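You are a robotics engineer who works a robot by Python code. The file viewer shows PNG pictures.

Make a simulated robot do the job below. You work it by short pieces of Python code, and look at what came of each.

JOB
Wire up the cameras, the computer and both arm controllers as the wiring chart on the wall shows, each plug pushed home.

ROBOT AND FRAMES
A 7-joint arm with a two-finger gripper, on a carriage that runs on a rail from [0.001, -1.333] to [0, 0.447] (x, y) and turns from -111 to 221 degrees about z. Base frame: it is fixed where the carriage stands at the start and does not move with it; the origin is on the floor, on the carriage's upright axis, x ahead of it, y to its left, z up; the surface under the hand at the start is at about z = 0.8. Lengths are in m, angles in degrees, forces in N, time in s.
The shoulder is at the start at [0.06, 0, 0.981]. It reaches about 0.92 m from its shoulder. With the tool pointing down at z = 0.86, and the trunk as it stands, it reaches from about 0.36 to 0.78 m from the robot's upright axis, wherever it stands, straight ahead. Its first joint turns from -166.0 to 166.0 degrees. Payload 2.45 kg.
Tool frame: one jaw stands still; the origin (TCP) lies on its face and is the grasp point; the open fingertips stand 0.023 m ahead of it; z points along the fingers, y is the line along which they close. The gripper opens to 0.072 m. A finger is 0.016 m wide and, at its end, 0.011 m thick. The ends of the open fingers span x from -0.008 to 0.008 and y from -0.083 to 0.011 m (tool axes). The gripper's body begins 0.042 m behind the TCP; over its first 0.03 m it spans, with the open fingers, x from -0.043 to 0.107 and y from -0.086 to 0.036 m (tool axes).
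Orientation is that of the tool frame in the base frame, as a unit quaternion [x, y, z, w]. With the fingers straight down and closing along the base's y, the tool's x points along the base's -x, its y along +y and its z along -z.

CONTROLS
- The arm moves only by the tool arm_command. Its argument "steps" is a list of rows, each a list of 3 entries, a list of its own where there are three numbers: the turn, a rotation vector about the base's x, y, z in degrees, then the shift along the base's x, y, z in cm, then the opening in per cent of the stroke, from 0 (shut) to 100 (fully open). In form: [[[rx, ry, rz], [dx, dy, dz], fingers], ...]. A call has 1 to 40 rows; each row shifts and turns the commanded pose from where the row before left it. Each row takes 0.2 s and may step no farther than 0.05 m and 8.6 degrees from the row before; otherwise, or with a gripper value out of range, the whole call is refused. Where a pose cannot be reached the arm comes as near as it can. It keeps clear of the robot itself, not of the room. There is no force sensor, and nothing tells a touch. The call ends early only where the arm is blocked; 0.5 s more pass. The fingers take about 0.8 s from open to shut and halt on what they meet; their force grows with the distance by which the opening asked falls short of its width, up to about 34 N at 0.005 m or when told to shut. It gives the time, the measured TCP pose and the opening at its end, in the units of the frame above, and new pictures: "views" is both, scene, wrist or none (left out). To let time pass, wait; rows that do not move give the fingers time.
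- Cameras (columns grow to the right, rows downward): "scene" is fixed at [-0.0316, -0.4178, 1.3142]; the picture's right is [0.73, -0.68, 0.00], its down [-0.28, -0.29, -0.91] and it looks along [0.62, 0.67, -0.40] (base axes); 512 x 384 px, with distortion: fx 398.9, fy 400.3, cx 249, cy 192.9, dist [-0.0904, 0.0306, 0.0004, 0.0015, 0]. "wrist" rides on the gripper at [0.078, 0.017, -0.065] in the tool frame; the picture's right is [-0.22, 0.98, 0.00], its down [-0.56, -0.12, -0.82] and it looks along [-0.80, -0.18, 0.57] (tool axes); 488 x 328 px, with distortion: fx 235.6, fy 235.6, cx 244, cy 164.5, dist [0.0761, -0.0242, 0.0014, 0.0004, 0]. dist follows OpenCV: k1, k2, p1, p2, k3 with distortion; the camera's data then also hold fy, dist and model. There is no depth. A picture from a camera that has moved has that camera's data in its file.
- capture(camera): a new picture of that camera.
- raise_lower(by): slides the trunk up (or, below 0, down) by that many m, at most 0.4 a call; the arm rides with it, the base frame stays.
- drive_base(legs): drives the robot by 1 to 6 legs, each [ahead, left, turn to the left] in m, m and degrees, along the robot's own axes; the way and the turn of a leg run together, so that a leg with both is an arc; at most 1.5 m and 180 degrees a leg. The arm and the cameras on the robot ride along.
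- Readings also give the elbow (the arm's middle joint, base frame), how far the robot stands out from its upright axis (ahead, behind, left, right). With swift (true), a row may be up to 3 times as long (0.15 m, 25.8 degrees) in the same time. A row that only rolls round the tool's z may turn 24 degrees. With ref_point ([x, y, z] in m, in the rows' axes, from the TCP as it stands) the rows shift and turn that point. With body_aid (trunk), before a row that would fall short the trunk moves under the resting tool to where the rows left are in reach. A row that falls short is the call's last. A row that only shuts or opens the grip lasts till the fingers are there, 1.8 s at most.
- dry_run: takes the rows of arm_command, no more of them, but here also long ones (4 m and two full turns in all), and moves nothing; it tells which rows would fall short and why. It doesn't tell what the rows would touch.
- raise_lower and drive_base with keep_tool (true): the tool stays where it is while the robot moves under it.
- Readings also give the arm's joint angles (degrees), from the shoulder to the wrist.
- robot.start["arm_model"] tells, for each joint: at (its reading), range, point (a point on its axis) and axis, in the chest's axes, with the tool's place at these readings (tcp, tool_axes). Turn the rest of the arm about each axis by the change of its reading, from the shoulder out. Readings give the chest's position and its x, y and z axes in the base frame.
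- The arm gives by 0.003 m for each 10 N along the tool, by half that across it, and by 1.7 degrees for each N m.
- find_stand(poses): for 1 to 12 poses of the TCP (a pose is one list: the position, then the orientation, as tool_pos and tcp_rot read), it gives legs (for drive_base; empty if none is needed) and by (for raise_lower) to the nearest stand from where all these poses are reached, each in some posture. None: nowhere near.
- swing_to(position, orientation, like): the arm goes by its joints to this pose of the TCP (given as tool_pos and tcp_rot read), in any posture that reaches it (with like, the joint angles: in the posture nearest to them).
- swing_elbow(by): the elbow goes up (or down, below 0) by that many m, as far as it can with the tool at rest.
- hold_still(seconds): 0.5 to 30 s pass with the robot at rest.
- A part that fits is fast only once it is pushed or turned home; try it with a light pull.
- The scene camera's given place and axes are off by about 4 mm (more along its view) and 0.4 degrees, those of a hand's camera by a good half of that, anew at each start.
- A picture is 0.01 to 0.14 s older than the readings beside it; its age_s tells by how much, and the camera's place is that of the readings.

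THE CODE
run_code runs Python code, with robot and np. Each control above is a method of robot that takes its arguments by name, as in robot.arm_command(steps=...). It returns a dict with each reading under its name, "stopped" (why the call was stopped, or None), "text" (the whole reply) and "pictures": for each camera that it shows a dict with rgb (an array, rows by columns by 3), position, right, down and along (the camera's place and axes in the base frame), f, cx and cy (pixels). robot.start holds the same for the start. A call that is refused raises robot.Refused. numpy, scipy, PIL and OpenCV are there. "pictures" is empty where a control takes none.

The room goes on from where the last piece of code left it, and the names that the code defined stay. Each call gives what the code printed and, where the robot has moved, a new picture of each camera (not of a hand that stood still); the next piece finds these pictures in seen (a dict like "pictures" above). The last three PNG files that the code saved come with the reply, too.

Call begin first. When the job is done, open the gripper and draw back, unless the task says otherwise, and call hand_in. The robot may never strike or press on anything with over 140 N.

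Request:
begin()

```text
The code runs in /workdir/runs/start0.
time: 0.0
tool_pos: [0.4604, -0.0887, 1.1539]
tcp_rot: [0.0, 1.0, 0.001, 0.0]
finger_gap: 0.0721
joint angles: [-9.3, 7.6, -24.7, 97.4, -23.4, 90.2, -42.7]
elbow: [0.152, -0.0037, 1.3818]
trunk travel left (down, up): [-0.464, 0.126]
robot x, y, heading: [-0.0004, -0.0037, -0.0]
stands out: [0.526, 0.228, 0.657, 1.543]
chest position: [0.0008, 0.0003, 0.9811]
chest axes: [[1.0, 0.0, 0.0], [0.0, 1.0, 0.0], [0.0, 0.0, 1.0]]
at 0 s; pictures: scene, wrist
```

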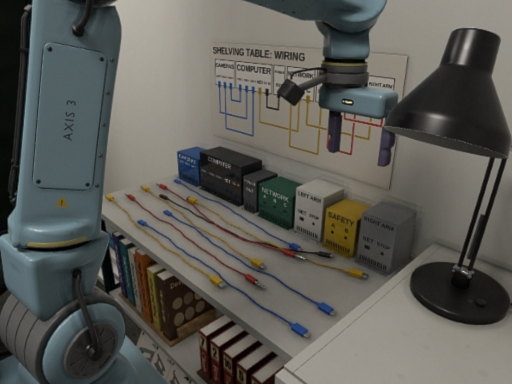

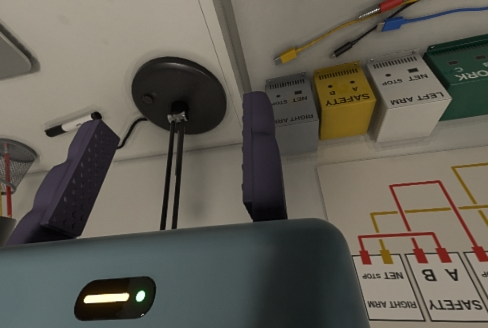

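```python
import cv2, json
from PIL import Image
s=robot.start
for k,v in s.items():
    if k!='pictures': print(k, v)
for c,p in s['pictures'].items():
    print(c,{k:v for k,v in p.items() if k!='rgb'})
im=Image.fromarray(s['pictures']['scene']['rgb'])
im.resize((1536,1152),Image.LANCZOS).save('a.png')
im=Image.fromarray(s['pictures']['wrist']['rgb'])
im.resize((1464,984),Image.LANCZOS).save('b.png')
```

```text
stopped None
text time: 0.0
tool_pos: [0.4604, -0.0887, 1.1539]
tcp_rot: [0.0, 1.0, 0.001, 0.0]
finger_gap: 0.0721
joint angles: [-9.3, 7.6, -24.7, 97.4, -23.4, 90.2, -42.7]
elbow: [0.152, -0.0037, 1.3818]
trunk travel left (down, up): [-0.464, 0.126]
robot x, y, heading: [-0.0004, -0.0037, -0.0]
stands out: [0.526, 0.228, 0.657, 1.543]
chest position: [0.0008, 0.0003, 0.9811]
chest axes: [[1.0, 0.0, 0.0], [0.0, 1.0, 0.0], [0.0, 0.0, 1.0]]
time 0.0
tool_pos [0.4604, -0.0887, 1.1539]
tcp_rot [0.0, 1.0, 0.001, 0.0]
finger_gap 0.0721
joint angles [-9.3, 7.6, -24.7, 97.4, -23.4, 90.2, -42.7]
elbow [0.152, -0.0037, 1.3818]
trunk travel left (down, up) [-0.464, 0.126]
robot x, y, heading [-0.0004, -0.0037, -0.0]
stands out [0.526, 0.228, 0.657, 1.543]
chest position [0.0008, 0.0003, 0.9811]
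chest axes [[1.0, 0.0, 0.0], [0.0, 1.0, 0.0], [0.0, 0.0, 1.0]]
arm_model {'at': [-9.27, 7.59, -24.66, 97.41, -23.41, 90.24, -42.66], 'range': [[-164.0, 164.0], [-84.0, 118.0], [-147.0, 147.0], [2.0, 147.0], [-164.0, 164.0], [-164.0, 164.0], [-172.0, 172.0]], 'point': [[0.06, 0.0, -0.1684], [0.06, 0.0, 0.0], [0.0759, 0.0026, 0.1207], [0.1495, -0.0016, 0.3977], [0.2558, -0.0298, 0.4091], [0.4611, -0.0887, 0.3547], [0.4611, -0.0887, 0.2847]], 'axis': [[0.0, 0.0, -1.0], [-0.161, 0.9869, 0.0], [0.1304, 0.0213, 0.9912], [0.2618, 0.9635, -0.0551], [0.9314, -0.2672, -0.247], [0.587, 0.6366, -0.5002], [0.0, -0.0001, -1.0]], 'slides': [False, False, False, False, False, False, False], 'tcp': [0.4611, -0.0887, 0.1731], 'tool_axes': [[-1.0, 0.0002, 0.0], [0.0002, 1.0, -0.0001], [0.0, -0.0001, -1.0]]}
scene {'position': array([-0.0316, -0.4178,  1.3142]), 'right': array([ 0.7306, -0.6828,  0.    ]), 'down': array([-0.2757, -0.295 , -0.9149]), 'along': array([ 0.6247,  0.6684, -0.4038]), 'f': 398.9, 'cx': 249.0, 'cy': 192.9, 'fy': 400.3, 'dist': array([-0.0904,  0.0306,  0.0004,  0.0015,  0.    ]), 'model': 'radial', 'age_s': 0.053}
wrist {'position': array([ 0.3838, -0.0719,  1.2186]), 'right': array([2.181e-01, 9.759e-01, 4.000e-04]), 'down': array([ 0.559 , -0.1253,  0.8196]), 'along': array([ 0.7999, -0.1784, -0.5729]), 'f': 235.6, 'cx': 244.0, 'cy': 164.5, 'fy': 235.6, 'dist': array([ 0.0761, -0.0242,  0.0014,  0.0004,  0.    ]), 'model': 'radial', 'age_s': 0.053}
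at 0 s; pictures: a.png, b.png
```

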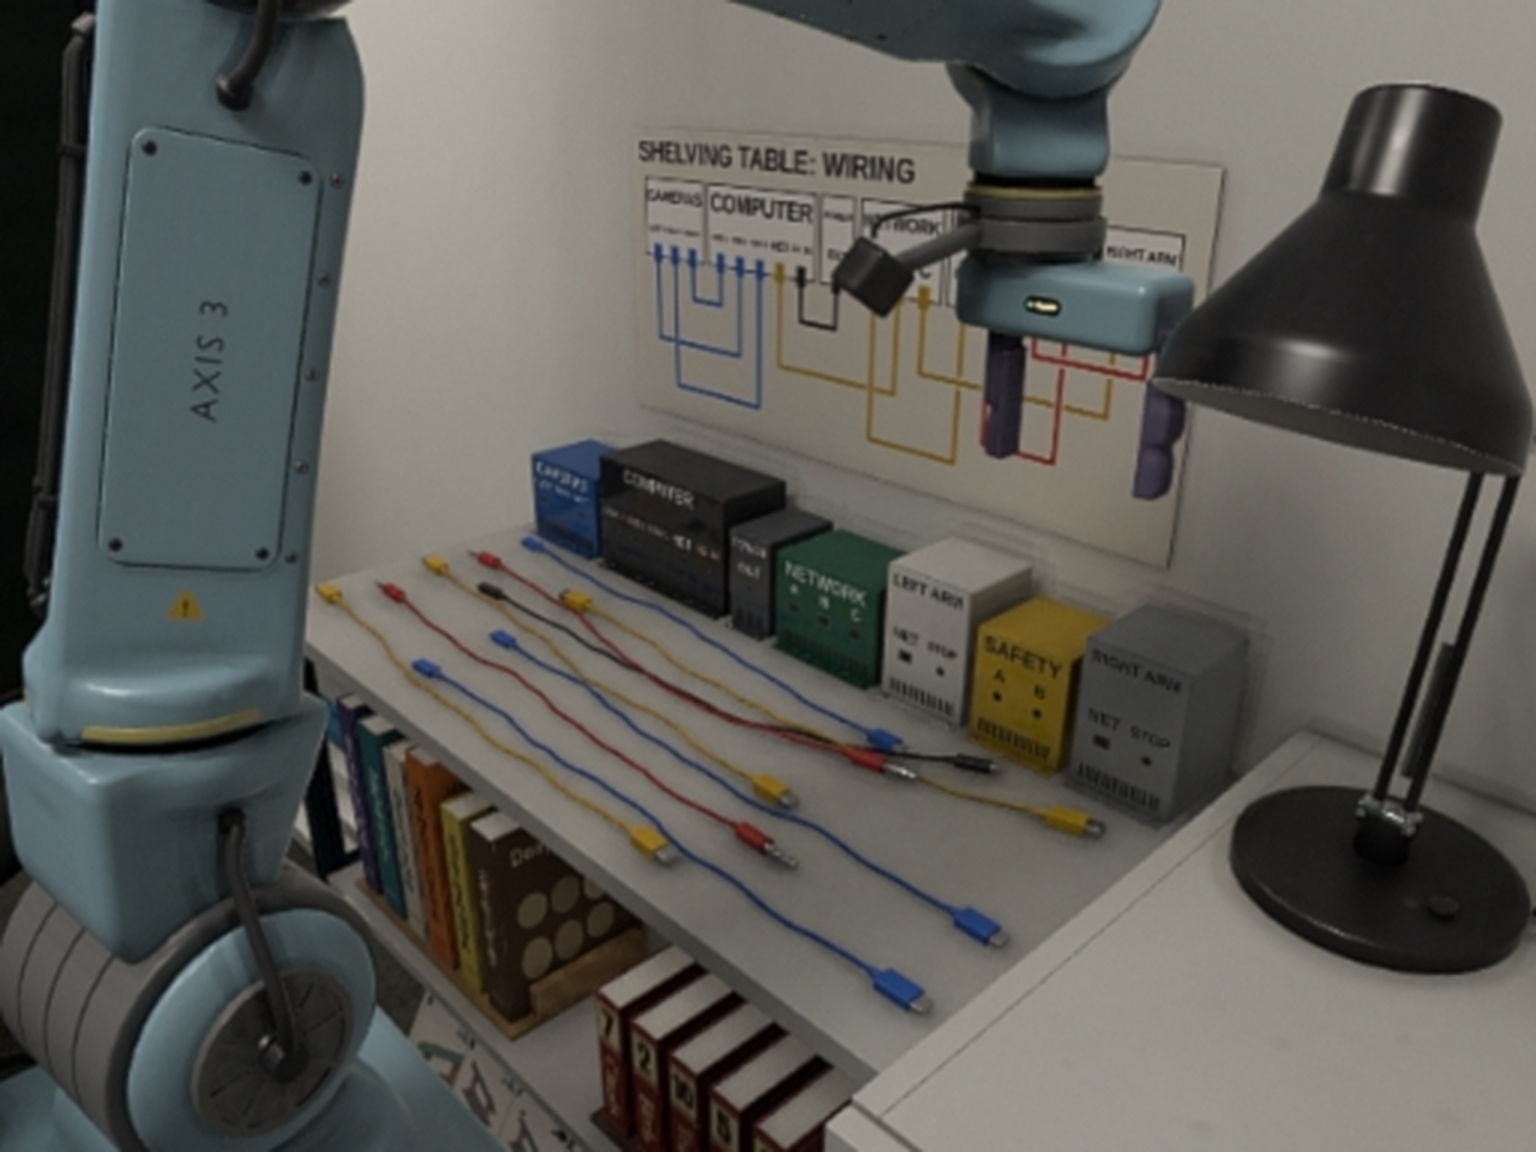

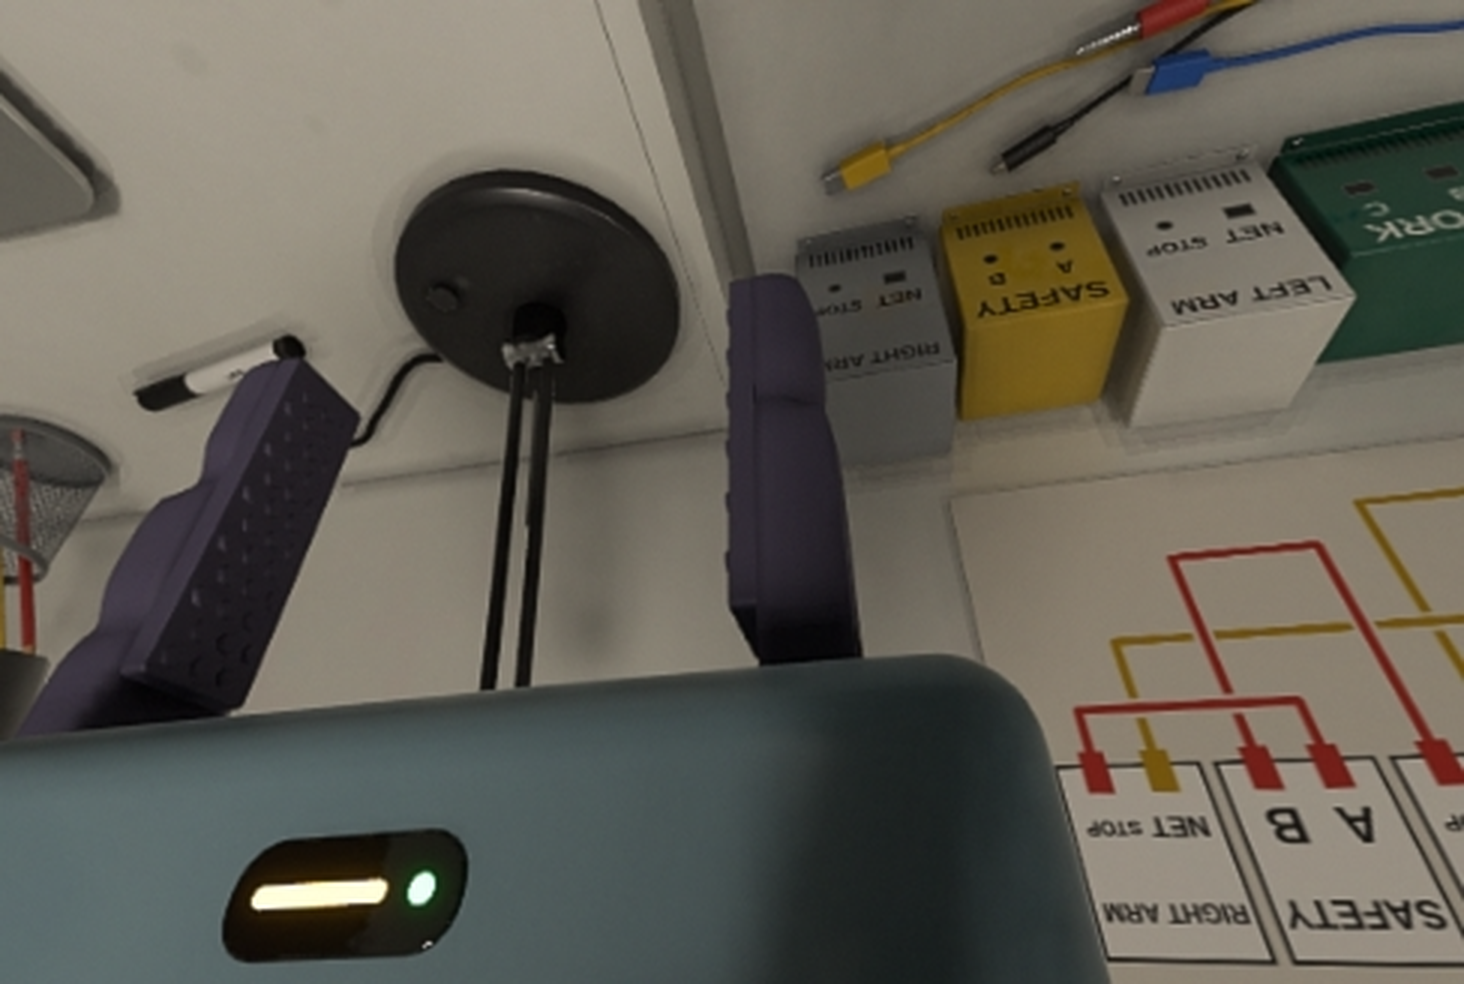

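```python
import time, os
lib = r'''
import numpy as np, cv2, time
from PIL import Image, ImageDraw
from scipy.spatial.transform import Rotation as Rot
np.set_printoptions(precision=4, suppress=True, linewidth=150)
def Kof(p): return np.array([[p['f'],0,p['cx']],[0,p.get('fy',p['f']),p['cy']],[0,0,1.]])
def Rof(p):
    M=np.array([p['right'],p['down'],p['along']],float).T
    U,_,Vt=np.linalg.svd(M); return U@Vt
def ray(p,uv):
    uv=np.array(uv,float).reshape(-1,1,2)
    n=cv2.undistortPointsIter(uv,Kof(p),np.array(p['dist'],float),None,None,(3,50,1e-9)).reshape(-1,2)
    d=np.c_[n,np.ones(len(n))]@Rof(p).T
    d/=np.linalg.norm(d,axis=1)[:,None]
    return d[0] if len(d)==1 else d
def proj(p,X):
    X=np.array(X,float); one=X.ndim==1
    Xc=(X.reshape(-1,3)-p['position'])@Rof(p)
    uv,_=cv2.projectPoints(Xc.reshape(-1,1,3),np.zeros(3),np.zeros(3),Kof(p),np.array(p['dist'],float))
    uv=uv.reshape(-1,2)
    return uv[0] if one else uv
def onplane(p,uv,ax,val):
    d=ray(p,uv); o=np.array(p['position'])
    if d.ndim==1: return o+d*(val-o[ax])/d[ax]
    return o+d*((val-o[ax])/d[:,ax])[:,None]
def tri(obs):
    A=np.zeros((3,3));b=np.zeros(3)
    for p,uv in obs:
        d=ray(p,uv);M=np.eye(3)-np.outer(d,d);A+=M;b+=M@p['position']
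    X=np.linalg.solve(A,b)
    return X,[np.round(proj(p,X)-uv,1).tolist() for p,uv in obs]
def show(p,name,box=None,sc=3,rot=False,gam=1.0,marks=None,grid=0):
    im=p['rgb'] if isinstance(p,dict) else p
    if gam!=1.0: im=(255*(im/255.)**gam).astype(np.uint8)
    H,W=im.shape[:2]
    if box is None: box=(0,0,W,H)
    box=[int(round(v)) for v in box]
    I=Image.fromarray(im).crop(box); I=I.resize((I.width*sc,I.height*sc),Image.BICUBIC)
    D=ImageDraw.Draw(I)
    f=lambda u,v:((u-box[0]+.5)*sc,(v-box[1]+.5)*sc)
    if grid:
        for u in range((box[0]//grid+1)*grid,box[2],grid):
            x,_=f(u,0); D.line([x,0,x,8],fill=(255,0,255)); D.text((x+2,8),str(u),fill=(255,0,255))
            for v in range((box[1]//grid+1)*grid,box[3],grid):
                x,y=f(u,v); D.ellipse([x-1,y-1,x+1,y+1],fill=(255,0,255))
        for v in range((box[1]//grid+1)*grid,box[3],grid):
            _,y=f(0,v); D.line([0,y,8,y],fill=(255,0,255)); D.text((10,y-5),str(v),fill=(255,0,255))
    if marks is not None:
        for m in marks:
            m=np.array(m,float)
            if m.ndim==1:
                x,y=f(*m); D.line([x-5,y,x+5,y],fill=(0,255,0)); D.line([x,y-5,x,y+5],fill=(0,255,0))
            else:
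                D.line([f(*q) for q in m],fill=(0,255,0))
    if rot: I=I.rotate(180)
    if name: I.save(name)
    return I
'''
open('lib.py','w').write(lib); exec(lib)
S=robot.start['pictures']['scene']; W=robot.start['pictures']['wrist']
c=lambda u,v:((u+.5)/3-.5,(v+.5)/3-.5)
for n,a,b in [('yellow plug',(1068,822),(865,167)),('RA net',(1102,742),(895,277)),('RA stop',(1146,761),(834,288)),('safA',(997,696),(1057,246)),('safB',(1037,713),(990,259)),('LAnet',(905,656),(1238,211)),('LAstop',(940,671),(1164,226)),('LA top left',(888,572),(1355,295)),('chart corner',(1170,567),(950,497)),('lampbtn',(1441,906),(443,297))]:
    print(n,tri([(S,c(*a)),(W,c(*b))]))
```

```text
yellow plug (array([ 0.6442, -0.0449,  0.7947]), [[0.7, -0.2], [0.5, -0.8]])
RA net (array([ 0.6988, -0.0335,  0.8356]), [[0.4, -0.2], [0.3, -0.5]])
RA stop (array([ 0.6962, -0.0728,  0.838 ]), [[0.6, -0.3], [0.4, -0.7]])
safA (array([0.6982, 0.0642, 0.8359]), [[0.5, -0.1], [0.5, -0.6]])
safB (array([0.6973, 0.0248, 0.8371]), [[0.5, -0.2], [0.5, -0.6]])
LAnet (array([0.6994, 0.1628, 0.8345]), [[0.5, -0.0], [0.7, -0.6]])
LAstop (array([0.6992, 0.1239, 0.8352]), [[0.5, -0.1], [0.7, -0.6]])
LA top left (array([0.7245, 0.2073, 0.8922]), [[0.5, 0.0], [1.0, -0.6]])
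chart corner (array([ 0.8031, -0.0147,  0.9436]), [[-0.1, 0.1], [-0.0, 0.1]])
lampbtn (array([ 0.6207, -0.3005,  0.8777]), [[0.6, -0.4], [0.2, -0.6]])
at 0 s; pictures: none, as the robot has not moved
```

```python
lib2 = r'''
ST={'r':robot.start,'g':100.0}
PICS={}
def upd(r):
    ST['r']=r
    if r.get('stopped'): print('STOPPED:',r['stopped'])
    return r
def pos(): return np.array(ST['r']['tool_pos'],float)
def rot(): return Rot.from_quat(ST['r']['tcp_rot']).as_matrix()
R0=np.array([[-1,0,0],[0,1,0],[0,0,-1.]])
def Rz(a): return Rot.from_euler('z',a,degrees=True).as_matrix()
def Ry(a): return Rot.from_euler('y',a,degrees=True).as_matrix()
def Rx(a): return Rot.from_euler('x',a,degrees=True).as_matrix()
def ori(yaw=0,tilt=0,roll=0):
    # yaw: heading of the tool's front (-x tool); tilt: fingers pitched forward
    return Rz(yaw)@Rx(roll)@Ry(-tilt)@R0
def rows_to(p0,Ra,p1,Rb,g,v=0.04,w=7.0,nmin=1):
    rv=Rot.from_matrix(Rb@Ra.T).as_rotvec(degrees=True); d=np.array(p1)-p0
    n=int(max(nmin,np.ceil(np.linalg.norm(d)/v),np.ceil(np.linalg.norm(rv)/w)))
    return [[(rv/n).tolist(),(d/n*100).tolist(),float(g)] for i in range(n)]
def send(rows,views=None):
    r=None
    for i in range(0,len(rows),40):
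        kw={'views':views} if (views and i+40>=len(rows)) else {}
        r=upd(robot.arm_command(steps=rows[i:i+40],**kw))
        if r.get('stopped'): break
    return r
def goto(p=None,R=None,g=None,v=0.04,w=7.0,views=None):
    if g is not None: ST['g']=g
    p=pos() if p is None else np.array(p,float); R=rot() if R is None else R
    return send(rows_to(pos(),rot(),p,R,ST['g'],v,w),views)
def cap(name=None,cam='wrist'):
    r=robot.capture(camera=cam); p=r['pictures'][cam]
    p['tp']=pos(); p['tR']=rot()
    if name: PICS[name]=p
    return p
def stat():
    r=ST['r']; R=rot()
    e=Rot.from_matrix(R@R0.T).as_euler('ZXY',degrees=True)
    print('t',r['time'],'p',pos(),'yaw/roll/tilt',np.round([e[0],e[1],-e[2]],2),'gap',r['finger_gap'],'q',r['joint angles'],'chest',r['chest position'])
'''
open('lib2.py','w').write(lib2); exec(lib2)
PICS['s0']=S;PICS['w0']=W
goto([0.46,0.1,1.15]);stat()
p=cap('w1')
r=upd(robot.drive_base(legs=[[0,0.3,0]]));stat();print(r['text'])
print(r['pictures']['scene']['position'])
p=cap('w2');show(p,'a.png',rot=True)
show(PICS['w1'],'b.png',rot=True)
```

```text
t 1.5 p [0.4606 0.1002 1.1472] yaw/roll/tilt [-0.11  0.   -0.  ] gap 0.0721 q [-25.3, 7.6, -12.6, 98.0, -24.5, 88.8, -13.7] chest [0.0007, 0.0001, 0.9811]
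t 3.4 p [0.4596 0.4024 1.1463] yaw/roll/tilt [ 0.11  0.   -0.  ] gap 0.0721 q [-25.2, 7.6, -12.6, 98.1, -24.4, 88.7, -13.8] chest [-0.0002, 0.2999, 0.9805]
time: 3.4
tool_pos: [0.4596, 0.4024, 1.1463]
tcp_rot: [-0.001, 1.0, 0.0, 0.0]
finger_gap: 0.0721
joint angles: [-25.2, 7.6, -12.6, 98.1, -24.4, 88.7, -13.8]
elbow: [0.1441, 0.3298, 1.3773]
trunk travel left (down, up): [-0.464, 0.126]
robot x, y, heading: [-0.0002, 0.2989, -0.0]
stands out: [0.513, 0.228, 0.358, 1.842]
chest position: [-0.0002, 0.2999, 0.9805]
chest axes: [[1.0, 0.0016, 0.0], [-0.0016, 1.0, -0.0009], [0.0, 0.0009, 1.0]]
[-0.0316 -0.4178  1.3142]
at 3 s; pictures: scene, wrist, a.png, b.png
```

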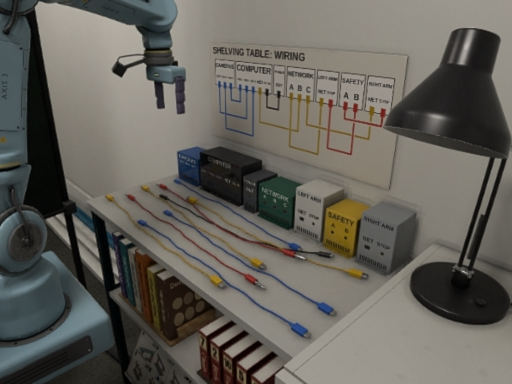

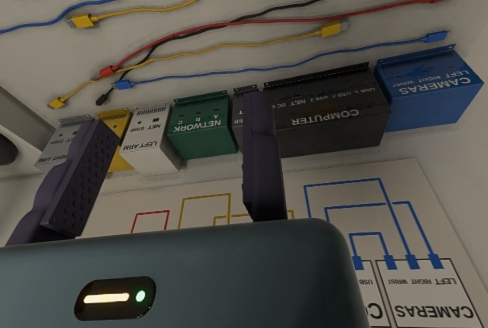

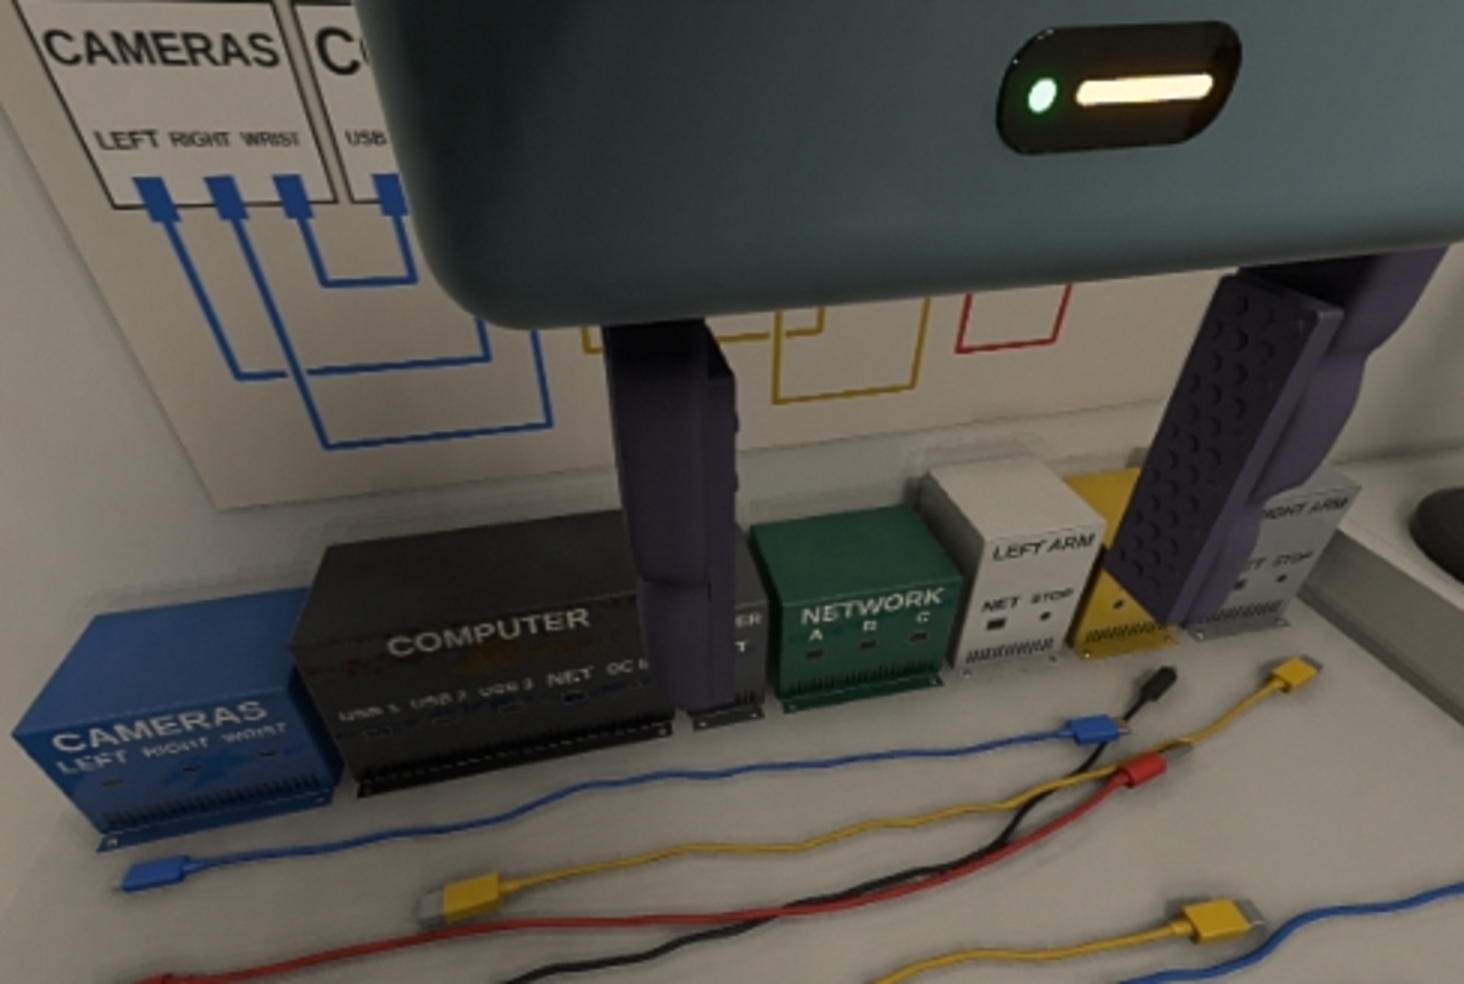

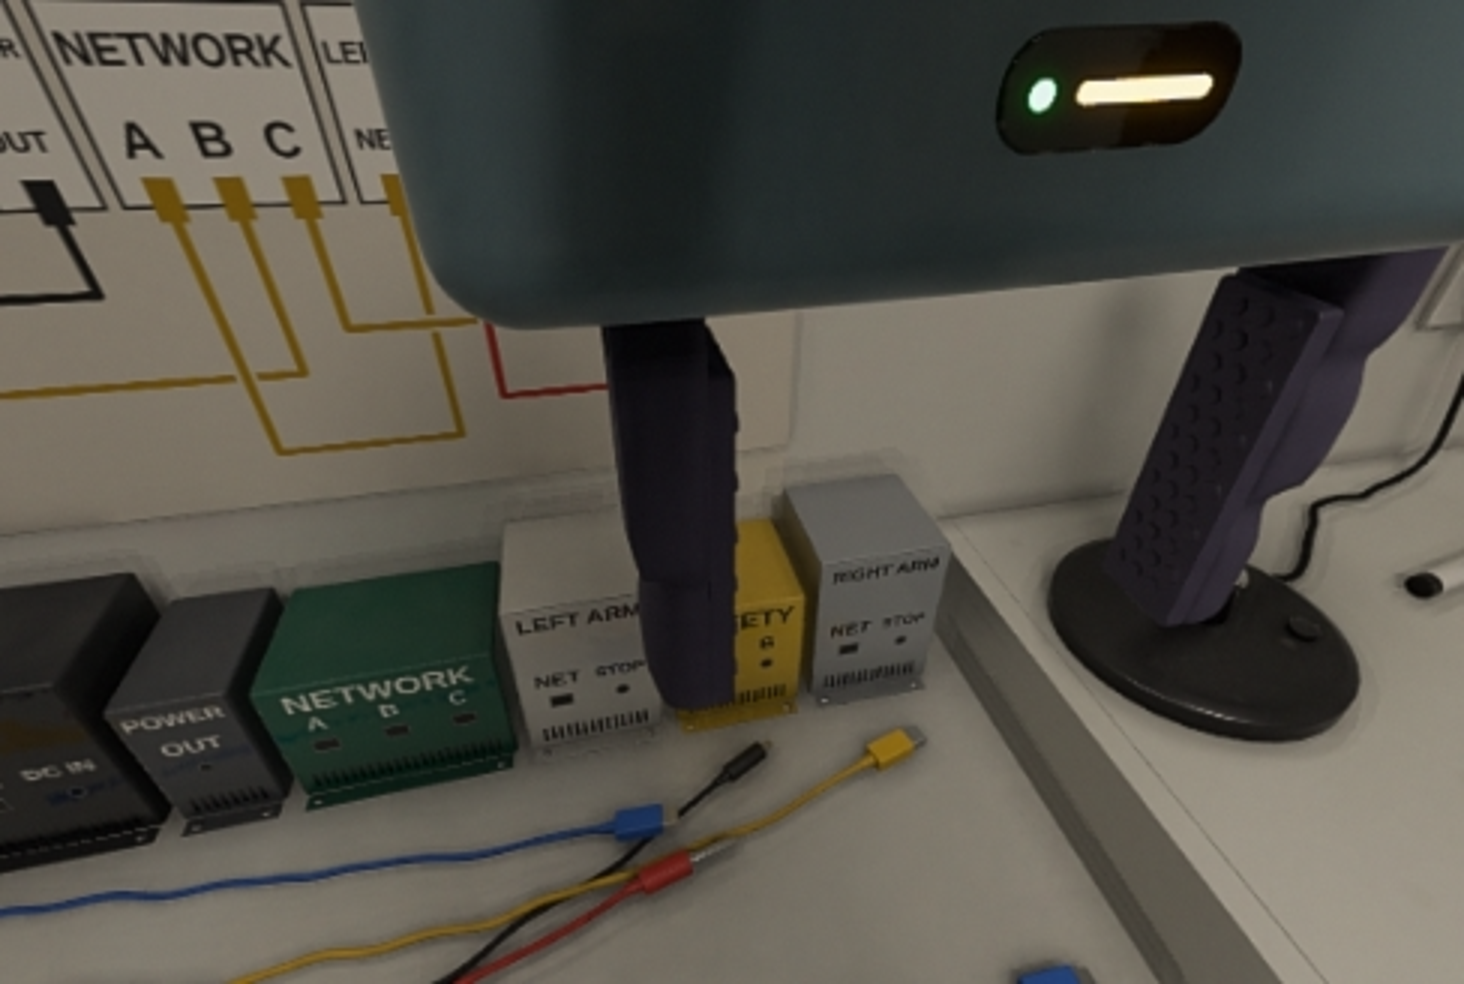

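```python
goto([0.56,0.36,1.17],ori(10,45));stat()
p=cap('chart1');show(p,'a.png',rot=True)
goto([0.58,0.12,1.17],ori(10,45));stat()
p=cap('chart2');show(p,'b.png',rot=True)
p=cap('s1','scene');show(p,'c.png',box=(200,30,420,200),sc=6)
```

```text
t 5.3 p [0.5606 0.3578 1.1723] yaw/roll/tilt [ 9.93 -0.02 45.1 ] gap 0.0721 q [-18.2, 3.2, -13.6, 108.5, 3.8, 27.6, -20.1] chest [-0.0002, 0.2996, 0.9805]
t 6.9 p [0.5796 0.1203 1.1678] yaw/roll/tilt [10.08  0.04 45.1 ] gap 0.0721 q [12.3, 12.9, -18.3, 97.2, 35.0, 50.0, -80.4] chest [-0.0004, 0.2998, 0.9805]
at 7 s; pictures: scene, wrist, a.png, b.png, c.png
```

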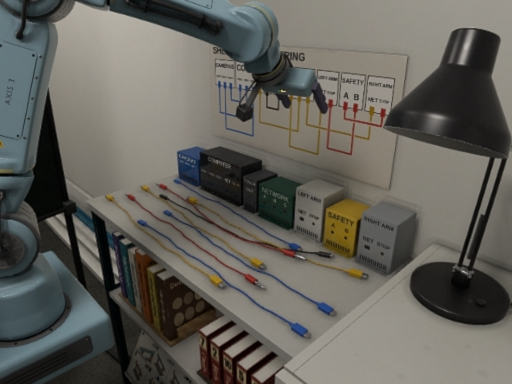

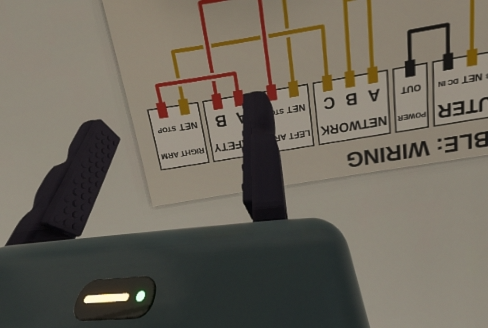

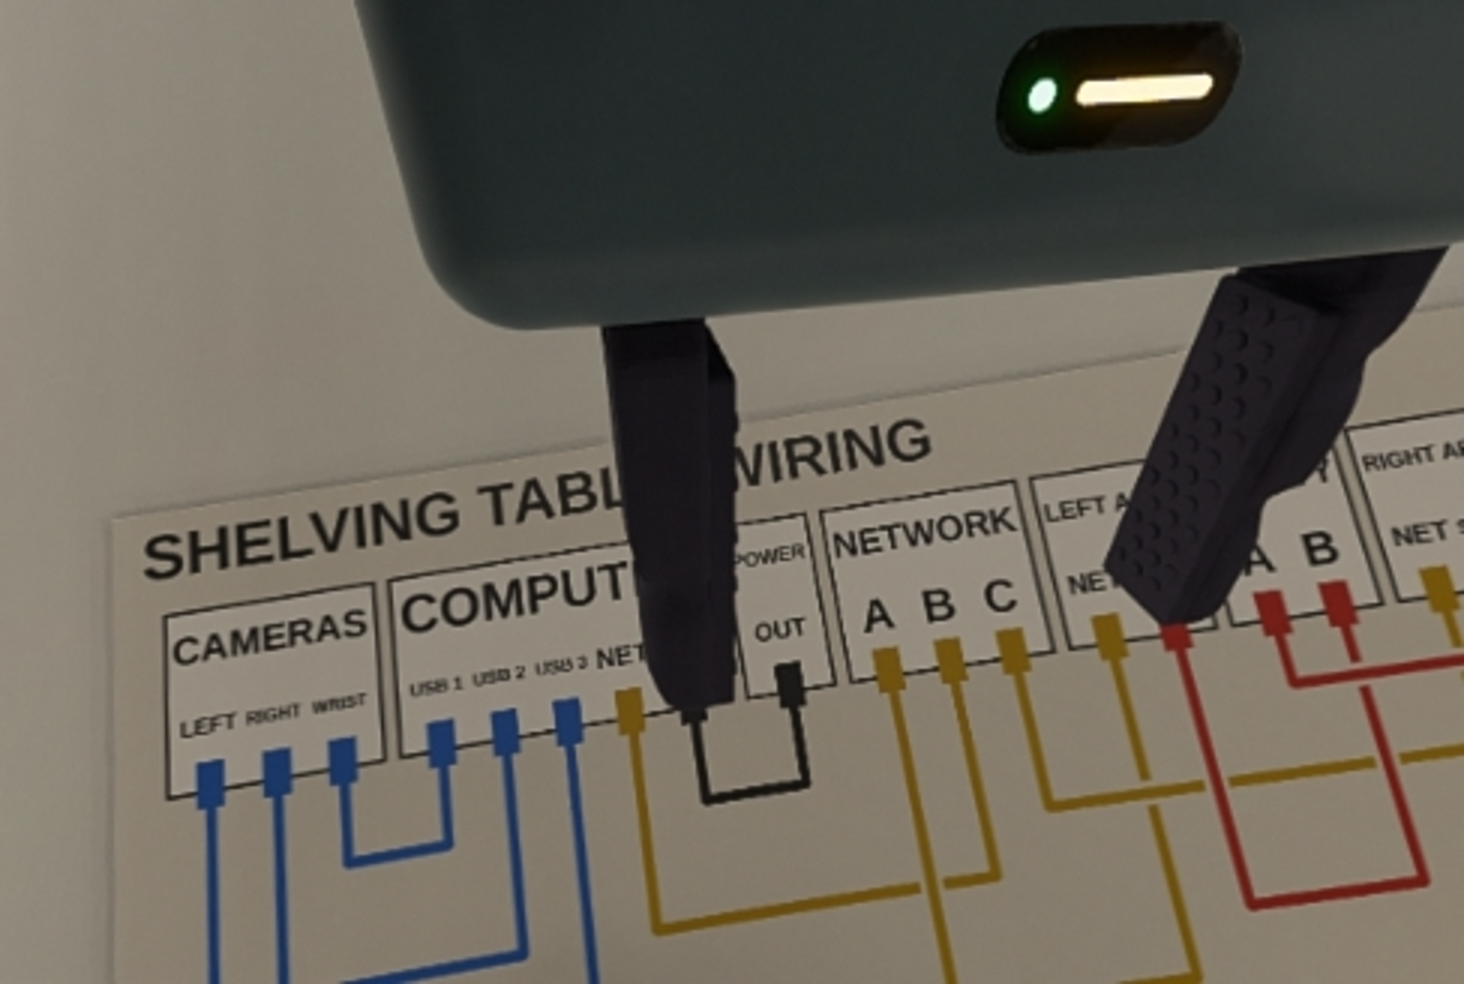

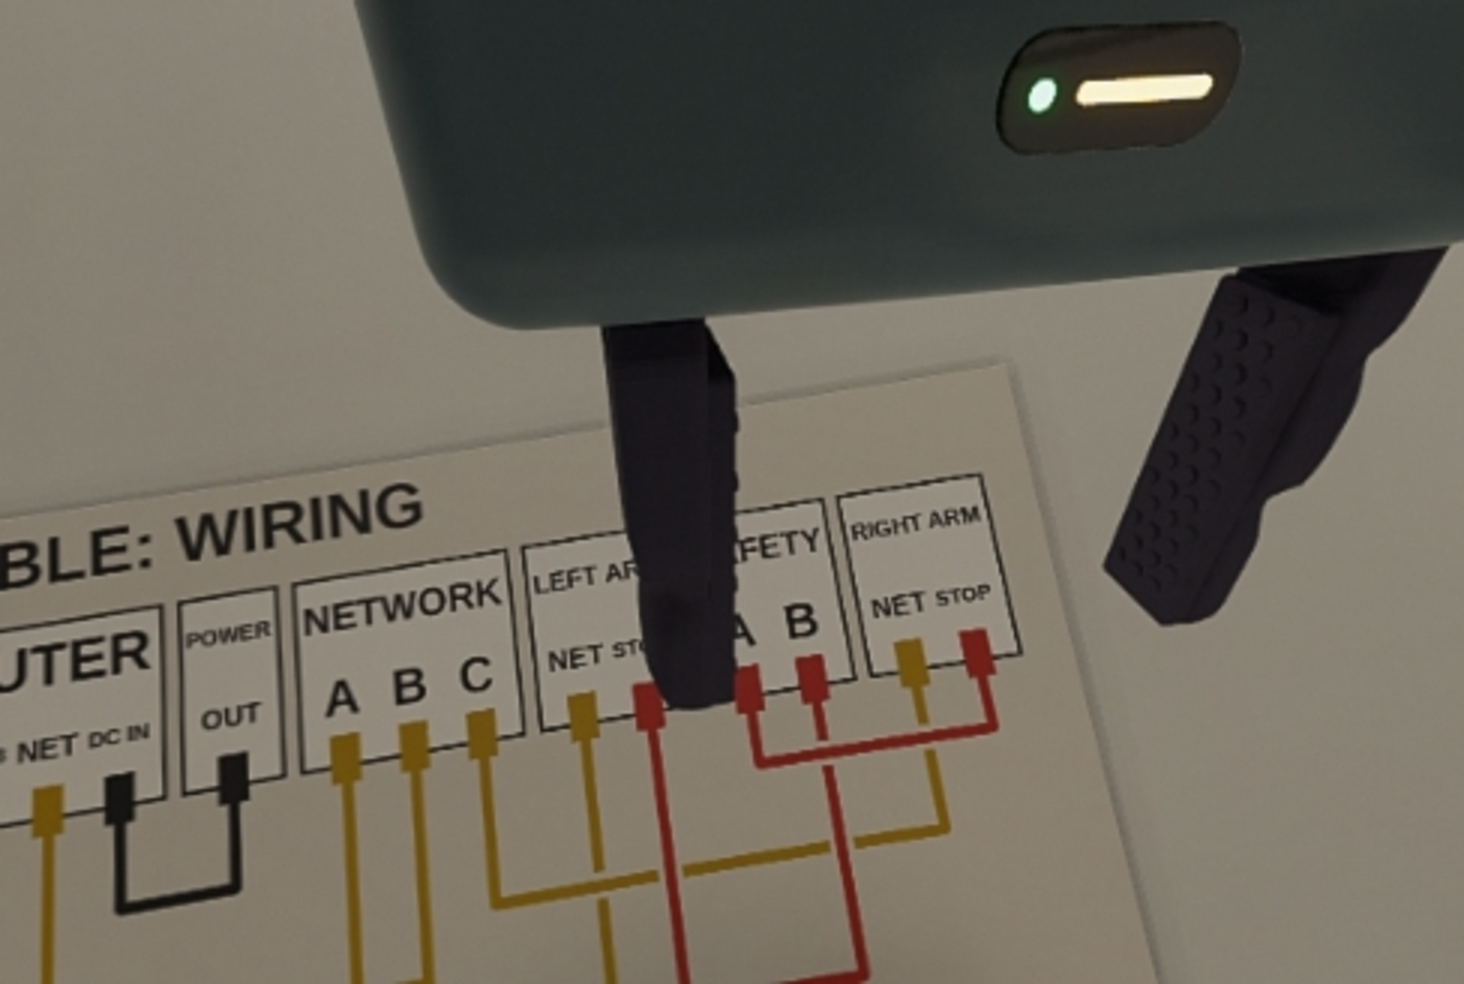

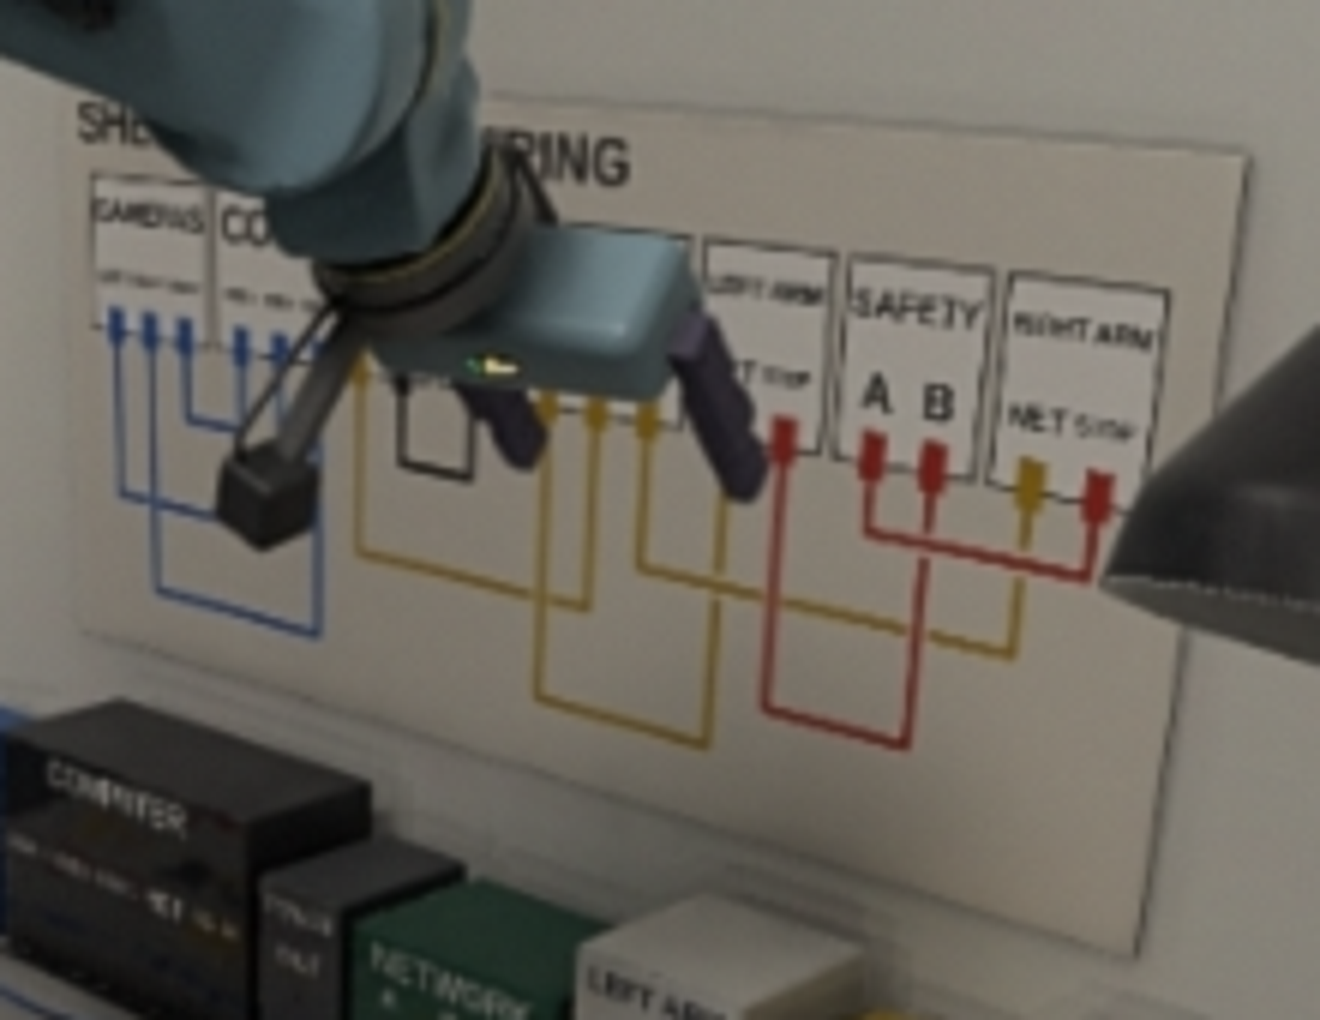

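```python
stat()
upd(robot.hold_still(seconds=1));stat()
send([[[0,0,0],[0,0,0],100]]);stat()
for d in [[0,0,-1],[0,0,-1],[0,0,1],[0,0,1],[0,.1,0],[0,.1,0],[0,.1,0],[0,-.1,0],[0,-.1,0],[0,-.1,0],[0,0,.1],[0,0,.1],[0,0,-.1],[0,0,-.1]]:
    send([[[0,0,0],d,100]]);print(d,end=' ');stat()
p=cap();print(p['position'],p['tp'],p['tR'].T@(p['position']-p['tp']), p['tR'].T@Rof(p))
```

```text
t 6.9 p [0.5796 0.1203 1.1678] yaw/roll/tilt [10.08  0.04 45.1 ] gap 0.0721 q [12.3, 12.9, -18.3, 97.2, 35.0, 50.0, -80.4] chest [-0.0004, 0.2998, 0.9805]
t 7.9 p [0.5798 0.1204 1.1674] yaw/roll/tilt [ 9.97  0.08 45.11] gap 0.0721 q [12.2, 12.8, -18.4, 97.4, 34.9, 49.8, -80.2] chest [-0.0002, 0.2995, 0.9805]
t 8.1 p [0.5798 0.1204 1.1674] yaw/roll/tilt [ 9.97  0.08 45.11] gap 0.0721 q [12.2, 12.8, -18.4, 97.4, 34.9, 49.8, -80.2] chest [-0.0002, 0.2995, 0.9805]
[0, 0, -1] t 8.8 p [0.5788 0.1196 1.1592] yaw/roll/tilt [ 9.97  0.08 45.11] gap 0.0721 q [12.6, 13.1, -18.0, 98.6, 36.6, 48.5, -81.5] chest [-0.0003, 0.2995, 0.9805]
[0, 0, -1] t 9.4 p [0.5806 0.1205 1.1479] yaw/roll/tilt [10.12  0.14 45.11] gap 0.0721 q [13.0, 13.5, -17.5, 99.9, 38.5, 47.1, -83.0] chest [-0.0003, 0.2995, 0.9805]
[0, 0, 1] t 10.0 p [0.5797 0.1203 1.1577] yaw/roll/tilt [10.23  0.1  45.11] gap 0.0721 q [12.7, 13.2, -17.8, 98.6, 36.6, 48.4, -81.5] chest [-0.0001, 0.2995, 0.9805]
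[0, 0, 1] t 10.7 p [0.5785 0.1203 1.1691] yaw/roll/tilt [10.23  0.1  45.11] gap 0.0721 q [12.4, 12.7, -18.2, 97.4, 34.7, 49.8, -80.1] chest [-0.0003, 0.2995, 0.9805]
[0, 0.1, 0] t 11.3 p [0.5782 0.1222 1.169 ] yaw/roll/tilt [10.23  0.1  45.11] gap 0.0721 q [12.2, 12.6, -18.1, 97.5, 34.7, 49.6, -79.9] chest [-0.0003, 0.2996, 0.9805]
[0, 0.1, 0] t 11.5 p [0.5782 0.1221 1.169 ] yaw/roll/tilt [10.23  0.1  45.11] gap 0.0721 q [12.2, 12.6, -18.1, 97.5, 34.7, 49.6, -79.9] chest [-0.0002, 0.2995, 0.9805]
[0, 0.1, 0] t 12.0 p [0.579  0.1234 1.1687] yaw/roll/tilt [10.23  0.1  45.11] gap 0.0721 q [12.1, 12.5, -18.1, 97.6, 34.7, 49.4, -79.6] chest [-0.0002, 0.2996, 0.9805]
[0, -0.1, 0] t 12.5 p [0.5801 0.1212 1.1685] yaw/roll/tilt [10.23  0.1  45.11] gap 0.0721 q [12.2, 12.6, -18.1, 97.5, 34.7, 49.6, -79.8] chest [-0.0002, 0.2994, 0.9805]
[0, -0.1, 0] t 12.9 p [0.5802 0.1215 1.1684] yaw/roll/tilt [10.23  0.1  45.11] gap 0.0721 q [12.3, 12.8, -18.1, 97.3, 34.7, 49.7, -79.9] chest [-0.0001, 0.2995, 0.9805]
[0, -0.1, 0] t 13.3 p [0.5797 0.1207 1.168 ] yaw/roll/tilt [10.23  0.1  45.11] gap 0.0721 q [12.4, 12.7, -18.1, 97.3, 34.8, 49.8, -80.0] chest [-0.0003, 0.2995, 0.9805]
[0, 0, 0.1] t 13.6 p [0.5797 0.1208 1.168 ] yaw/roll/tilt [10.23  0.1  45.11] gap 0.0721 q [12.4, 12.7, -18.1, 97.3, 34.8, 49.8, -80.0] chest [-0.0002, 0.2995, 0.9805]
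[0, 0, 0.1] t 14.2 p [0.5798 0.12   1.1693] yaw/roll/tilt [10.23  0.1  45.11] gap 0.0721 q [12.4, 12.7, -18.1, 97.1, 34.5, 50.0, -79.9] chest [-0.0002, 0.2995, 0.9805]
[0, 0, -0.1] t 14.7 p [0.5787 0.1195 1.1688] yaw/roll/tilt [10.23  0.1  45.11] gap 0.0721 q [12.4, 12.7, -18.1, 97.3, 34.7, 49.9, -80.0] chest [-0.0002, 0.2995, 0.9805]
[0, 0, -0.1] t 15.0 p [0.5786 0.1195 1.1687] yaw/roll/tilt [10.23  0.1  45.11] gap 0.0721 q [12.4, 12.7, -18.1, 97.3, 34.7, 49.8, -80.0] chest [-0.0002, 0.2995, 0.9805]
[0.4763 0.1189 1.1584] [0.5786 0.1195 1.1687] [ 0.0784  0.0176 -0.0641] [[-0.22   -0.5604 -0.7984]
 [ 0.9755 -0.1243 -0.1816]
 [ 0.0025 -0.8188  0.574 ]]
at 15 s; pictures: scene, wrist
```

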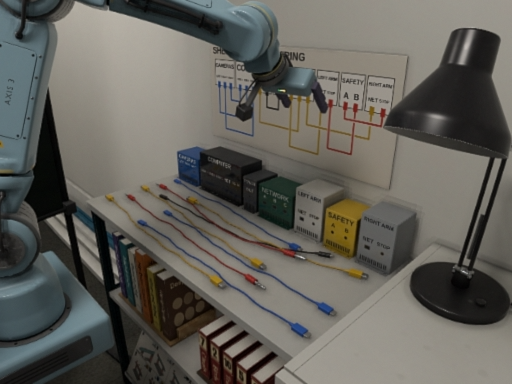

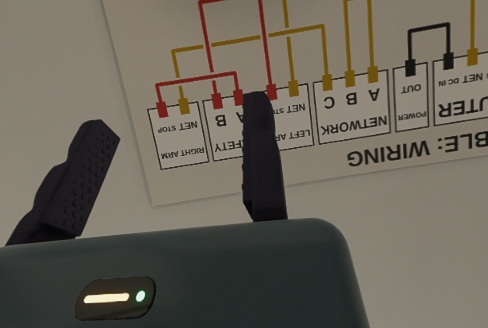

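```python
cum=np.zeros(3);L=[]
for d in [[0,0,0],[0,.1,0],[0,.1,0],[0,.1,0],[0,.05,0],[0,.05,0],[0,-.05,0],[0,-.05,0],[0,-.3,0],[0,0,.1],[0,0,.1],[0,0,.05],[0,0,-.05],[0,0,-.2],[0,2,0],[0,-2,0],[0,0,2],[0,0,-2]]:
    r=send([[[0,0,0],d,100]],views='wrist');cum+=np.array(d)/100
    p=r['pictures']['wrist'];L.append((cum.copy(),p,pos(),rot()))
g0=cv2.cvtColor(L[0][1]['rgb'],cv2.COLOR_RGB2GRAY)
pts=cv2.goodFeaturesToTrack(g0[:190,290:].copy(),60,0.05,5)+np.array([290,0],np.float32)
X=onplane(L[0][1],pts.reshape(-1,2),0,0.803)
for cum,p,tp,tR in L:
    g=cv2.cvtColor(p['rgb'],cv2.COLOR_RGB2GRAY)
    q,st,_=cv2.calcOpticalFlowPyrLK(g0,g,pts,None,winSize=(15,15),maxLevel=3)
    pp=dict(L[0][1]);pp['position']=pp['position']+cum
    e=np.median(q.reshape(-1,2)-proj(pp,X),0); e2=np.median(q.reshape(-1,2)-proj(p,X),0)
    print(cum*1000,'cam',np.round(1000*(p['position']-cum-L[0][1]['position']),1),'tp',np.round(1000*(tp-cum-L[0][2]),1),'ang',np.round(Rot.from_matrix(Rof(p)@Rof(L[0][1]).T).as_rotvec(degrees=True),2),'px cmd',np.round(e,2),'px read',np.round(e2,2))
```

```text
[0. 0. 0.] cam [0. 0. 0.] tp [0. 0. 0.] ang [0. 0. 0.] px cmd [ 0. -0.] px read [ 0. -0.]
[0. 1. 0.] cam [0.  1.1 0.6] tp [0.5 1.3 0.3] ang [-0.1   0.03 -0.01] px cmd [-0.67  0.3 ] px read [0.12 0.18]
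[0. 2. 0.] cam [-0.2  1.8  1.6] tp [-0.1  0.7  0. ] ang [0.06 0.   0.02] px cmd [-0.58  0.28] px read [1.05 1.41]
[0. 3. 0.] cam [1.  1.7 0.2] tp [0.  0.1 0.4] ang [-0.14  0.05  0.01] px cmd [-0.24  0.16] px read [ 0.68 -0.47]
[0.  3.5 0. ] cam [0.2 0.2 2.1] tp [ 0.   1.  -0.2] ang [-0.08  0.06 -0.05] px cmd [-0.72  0.34] px read [-1.    1.46]
[0. 4. 0.] cam [1.7 2.1 1.5] tp [-0.1  1.2 -0.1] ang [-0.02  0.04 -0.01] px cmd [-0.58  0.28] px read [0.05 1.  ]
[0.  3.5 0. ] cam [1.2 0.7 0.6] tp [ 0.6 -0.7 -0.3] ang [-0.06  0.1   0.06] px cmd [0.21 0.29] px read [0.54 0.06]
[0. 3. 0.] cam [0.7 2.1 0.4] tp [-0.2  1.2  0.1] ang [-0.    0.04  0.04] px cmd [-0.88  0.4 ] px read [0.65 0.25]
[0. 0. 0.] cam [0.1 2.2 0.1] tp [-0.4  1.3 -0.2] ang [-0.    0.06  0.11] px cmd [0.23 0.89] px read [2.54 0.32]
[0. 0. 1.] cam [ 0.   1.3 -0.5] tp [ 0.  -0.5  0. ] ang [-0.09  0.15  0.06] px cmd [0.07 1.04] px read [ 1.43 -0.46]
[0. 0. 2.] cam [0.5 1.2 0.2] tp [ 0.8  1.5 -0.1] ang [0.01 0.04 0.03] px cmd [0.02 1.01] px read [0.82 0.87]
[0.  0.  2.5] cam [0.  2.7 0.3] tp [ 0.   3.1 -0.3] ang [ 0.01 -0.01  0.03] px cmd [-1.37  0.74] px read [0.88 0.69]
[0. 0. 2.] cam [ 0.9  1.1 -0.2] tp [ 0.6  0.5 -0.1] ang [ 0.    0.03 -0.03] px cmd [0.33 0.81] px read [0.49 0.43]
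[0. 0. 0.] cam [-1.1  1.3  1.2] tp [ 0.   0.5 -0.4] ang [-0.01 -0.01  0.  ] px cmd [-0.11  0.31] px read [1.52 1.04]
[ 0. 20.  0.] cam [-0.5  1.4  1.5] tp [0.5 0.8 0.5] ang [-0.01  0.09  0.02] px cmd [-0.86  0.27] px read [0.66 0.78]
[0. 0. 0.] cam [-0.5  1.8  0.4] tp [-0.5  2.   0.3] ang [-0.05  0.13  0.14] px cmd [-0.83 -0.04] px read [ 1.73 -0.81]
[ 0.  0. 20.] cam [ 0.2  2.4 -0.4] tp [-0.4  1.4 -0.1] ang [ 0.01  0.13 -0.04] px cmd [-0.77 -0.16] px read [ 0.62 -1.25]
[0. 0. 0.] cam [1.  0.9 1.4] tp [-1.1  1.  -0.7] ang [-0.05  0.05  0.06] px cmd [-0.41  0.16] px read [0.15 0.72]
at 25 s; pictures: scene, wrist
```

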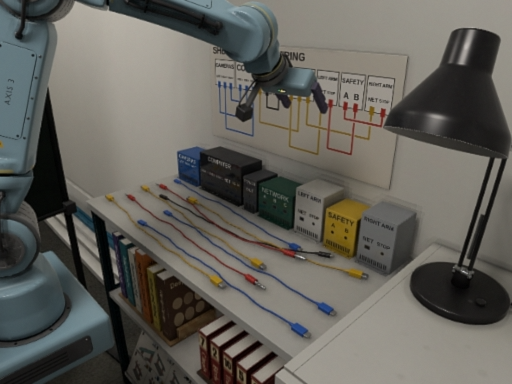

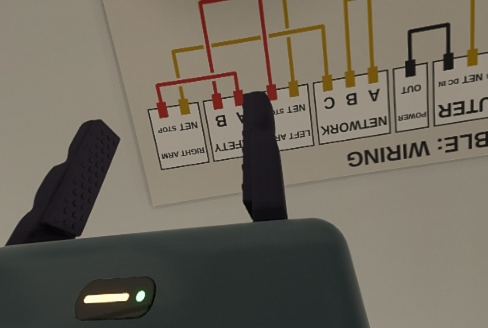

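```python
lib3 = r'''
LOG=[]
def sync():
    ST['cp']=pos(); ST['cR']=rot()
def send(rows,views=None):
    r=None
    for i in range(0,len(rows),40):
        kw={'views':views} if (views and i+40>=len(rows)) else {}
        ch=rows[i:i+40]
        r=upd(robot.arm_command(steps=ch,**kw))
        for rv,d,g in ch:
            ST['cp']=ST['cp']+np.array(d)/100; ST['cR']=Rot.from_rotvec(rv,degrees=True).as_matrix()@ST['cR']
        LOG.append((ST['cp'].copy(),ST['cR'].copy(),pos(),rot(),r['joint angles']))
        if r.get('stopped') or 'short' in r['text'] or 'block' in r['text']:
            print(r['text']); sync(); ST['fail']=True; raise RuntimeError('move stopped')
    return r
def goto(p=None,R=None,g=None,v=0.04,w=7.0,views=None):
    if g is not None: ST['g']=g
    p=ST['cp'] if p is None else np.array(p,float); R=ST['cR'] if R is None else R
    return send(rows_to(ST['cp'],ST['cR'],p,R,ST['g'],v,w),views)
def cap(name=None,cam='wrist'):
    r=robot.capture(camera=cam); p=r['pictures'][cam]
    p['tp']=pos(); p['tR']=rot(); p['cp']=ST['cp'].copy(); p['cR']=ST['cR'].copy(); p['q']=ST['r']['joint angles']
    if name: PICS[name]=p
    return p
def eul(R):
    e=Rot.from_matrix(R@R0.T).as_euler('ZXY',degrees=True); return np.array([e[0],-e[2],e[1]])
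def stat():
    r=ST['r']
    print('t',r['time'],'cmd',ST['cp'],'y/t/r',np.round(eul(ST['cR']),1),'dev',np.round((pos()-ST['cp'])*1000,1),np.round(Rot.from_matrix(rot()@ST['cR'].T).as_rotvec(degrees=True),1),'gap',r['finger_gap'],'q',r['joint angles'],'chest',np.round(r['chest position'][1:],3))
'''
open('lib3.py','w').write(lib3); exec(lib3)
ST['cp']=np.mean([tp-c for c,p,tp,tR in L],0)
ST['cR']=Rot.from_matrix([tR for c,p,tp,tR in L]).mean().as_matrix()
stat()
for i,y in enumerate([0.1,0.3,0.5]):
    goto([0.52,y,1.05],ori(0,-25));stat()
    p=cap('ov%d'%i);show(p,'abc'[i]+'.png',rot=True)
```

```text
t 24.7 cmd [0.5788 0.1201 1.1683] y/t/r [10.2 45.1  0.1] dev [-1.1  0.1 -0.7] [ 0.   0.1 -0.1] gap 0.0721 q [12.9, 12.7, -17.5, 97.4, 34.7, 49.6, -80.0] chest [0.3   0.981]
t 27.3 cmd [0.52 0.1  1.05] y/t/r [ -0. -25.   0.] dev [ 0.9 -0.4  0.7] [-0.6 -0.  -0.1] gap 0.0721 q [3.0, 36.4, -29.5, 77.5, -32.4, 112.0, -67.7] chest [0.3  0.98]
t 28.7 cmd [0.52 0.3  1.05] y/t/r [ -0. -25.   0.] dev [ 0.7 -1.1  1.4] [-0.3  0.3 -0.2] gap 0.0721 q [-17.5, 30.7, -26.8, 86.5, -26.6, 110.9, -46.5] chest [0.3   0.981]
t 30.4 cmd [0.52 0.5  1.05] y/t/r [ -0. -25.   0.] dev [2.8 0.8 2.1] [-0.2  0.3 -0.1] gap 0.0721 q [-33.4, 35.7, -22.2, 76.4, -21.6, 117.3, -29.2] chest [0.3  0.98]
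at 30 s; pictures: scene, wrist, a.png, b.png, c.png
```

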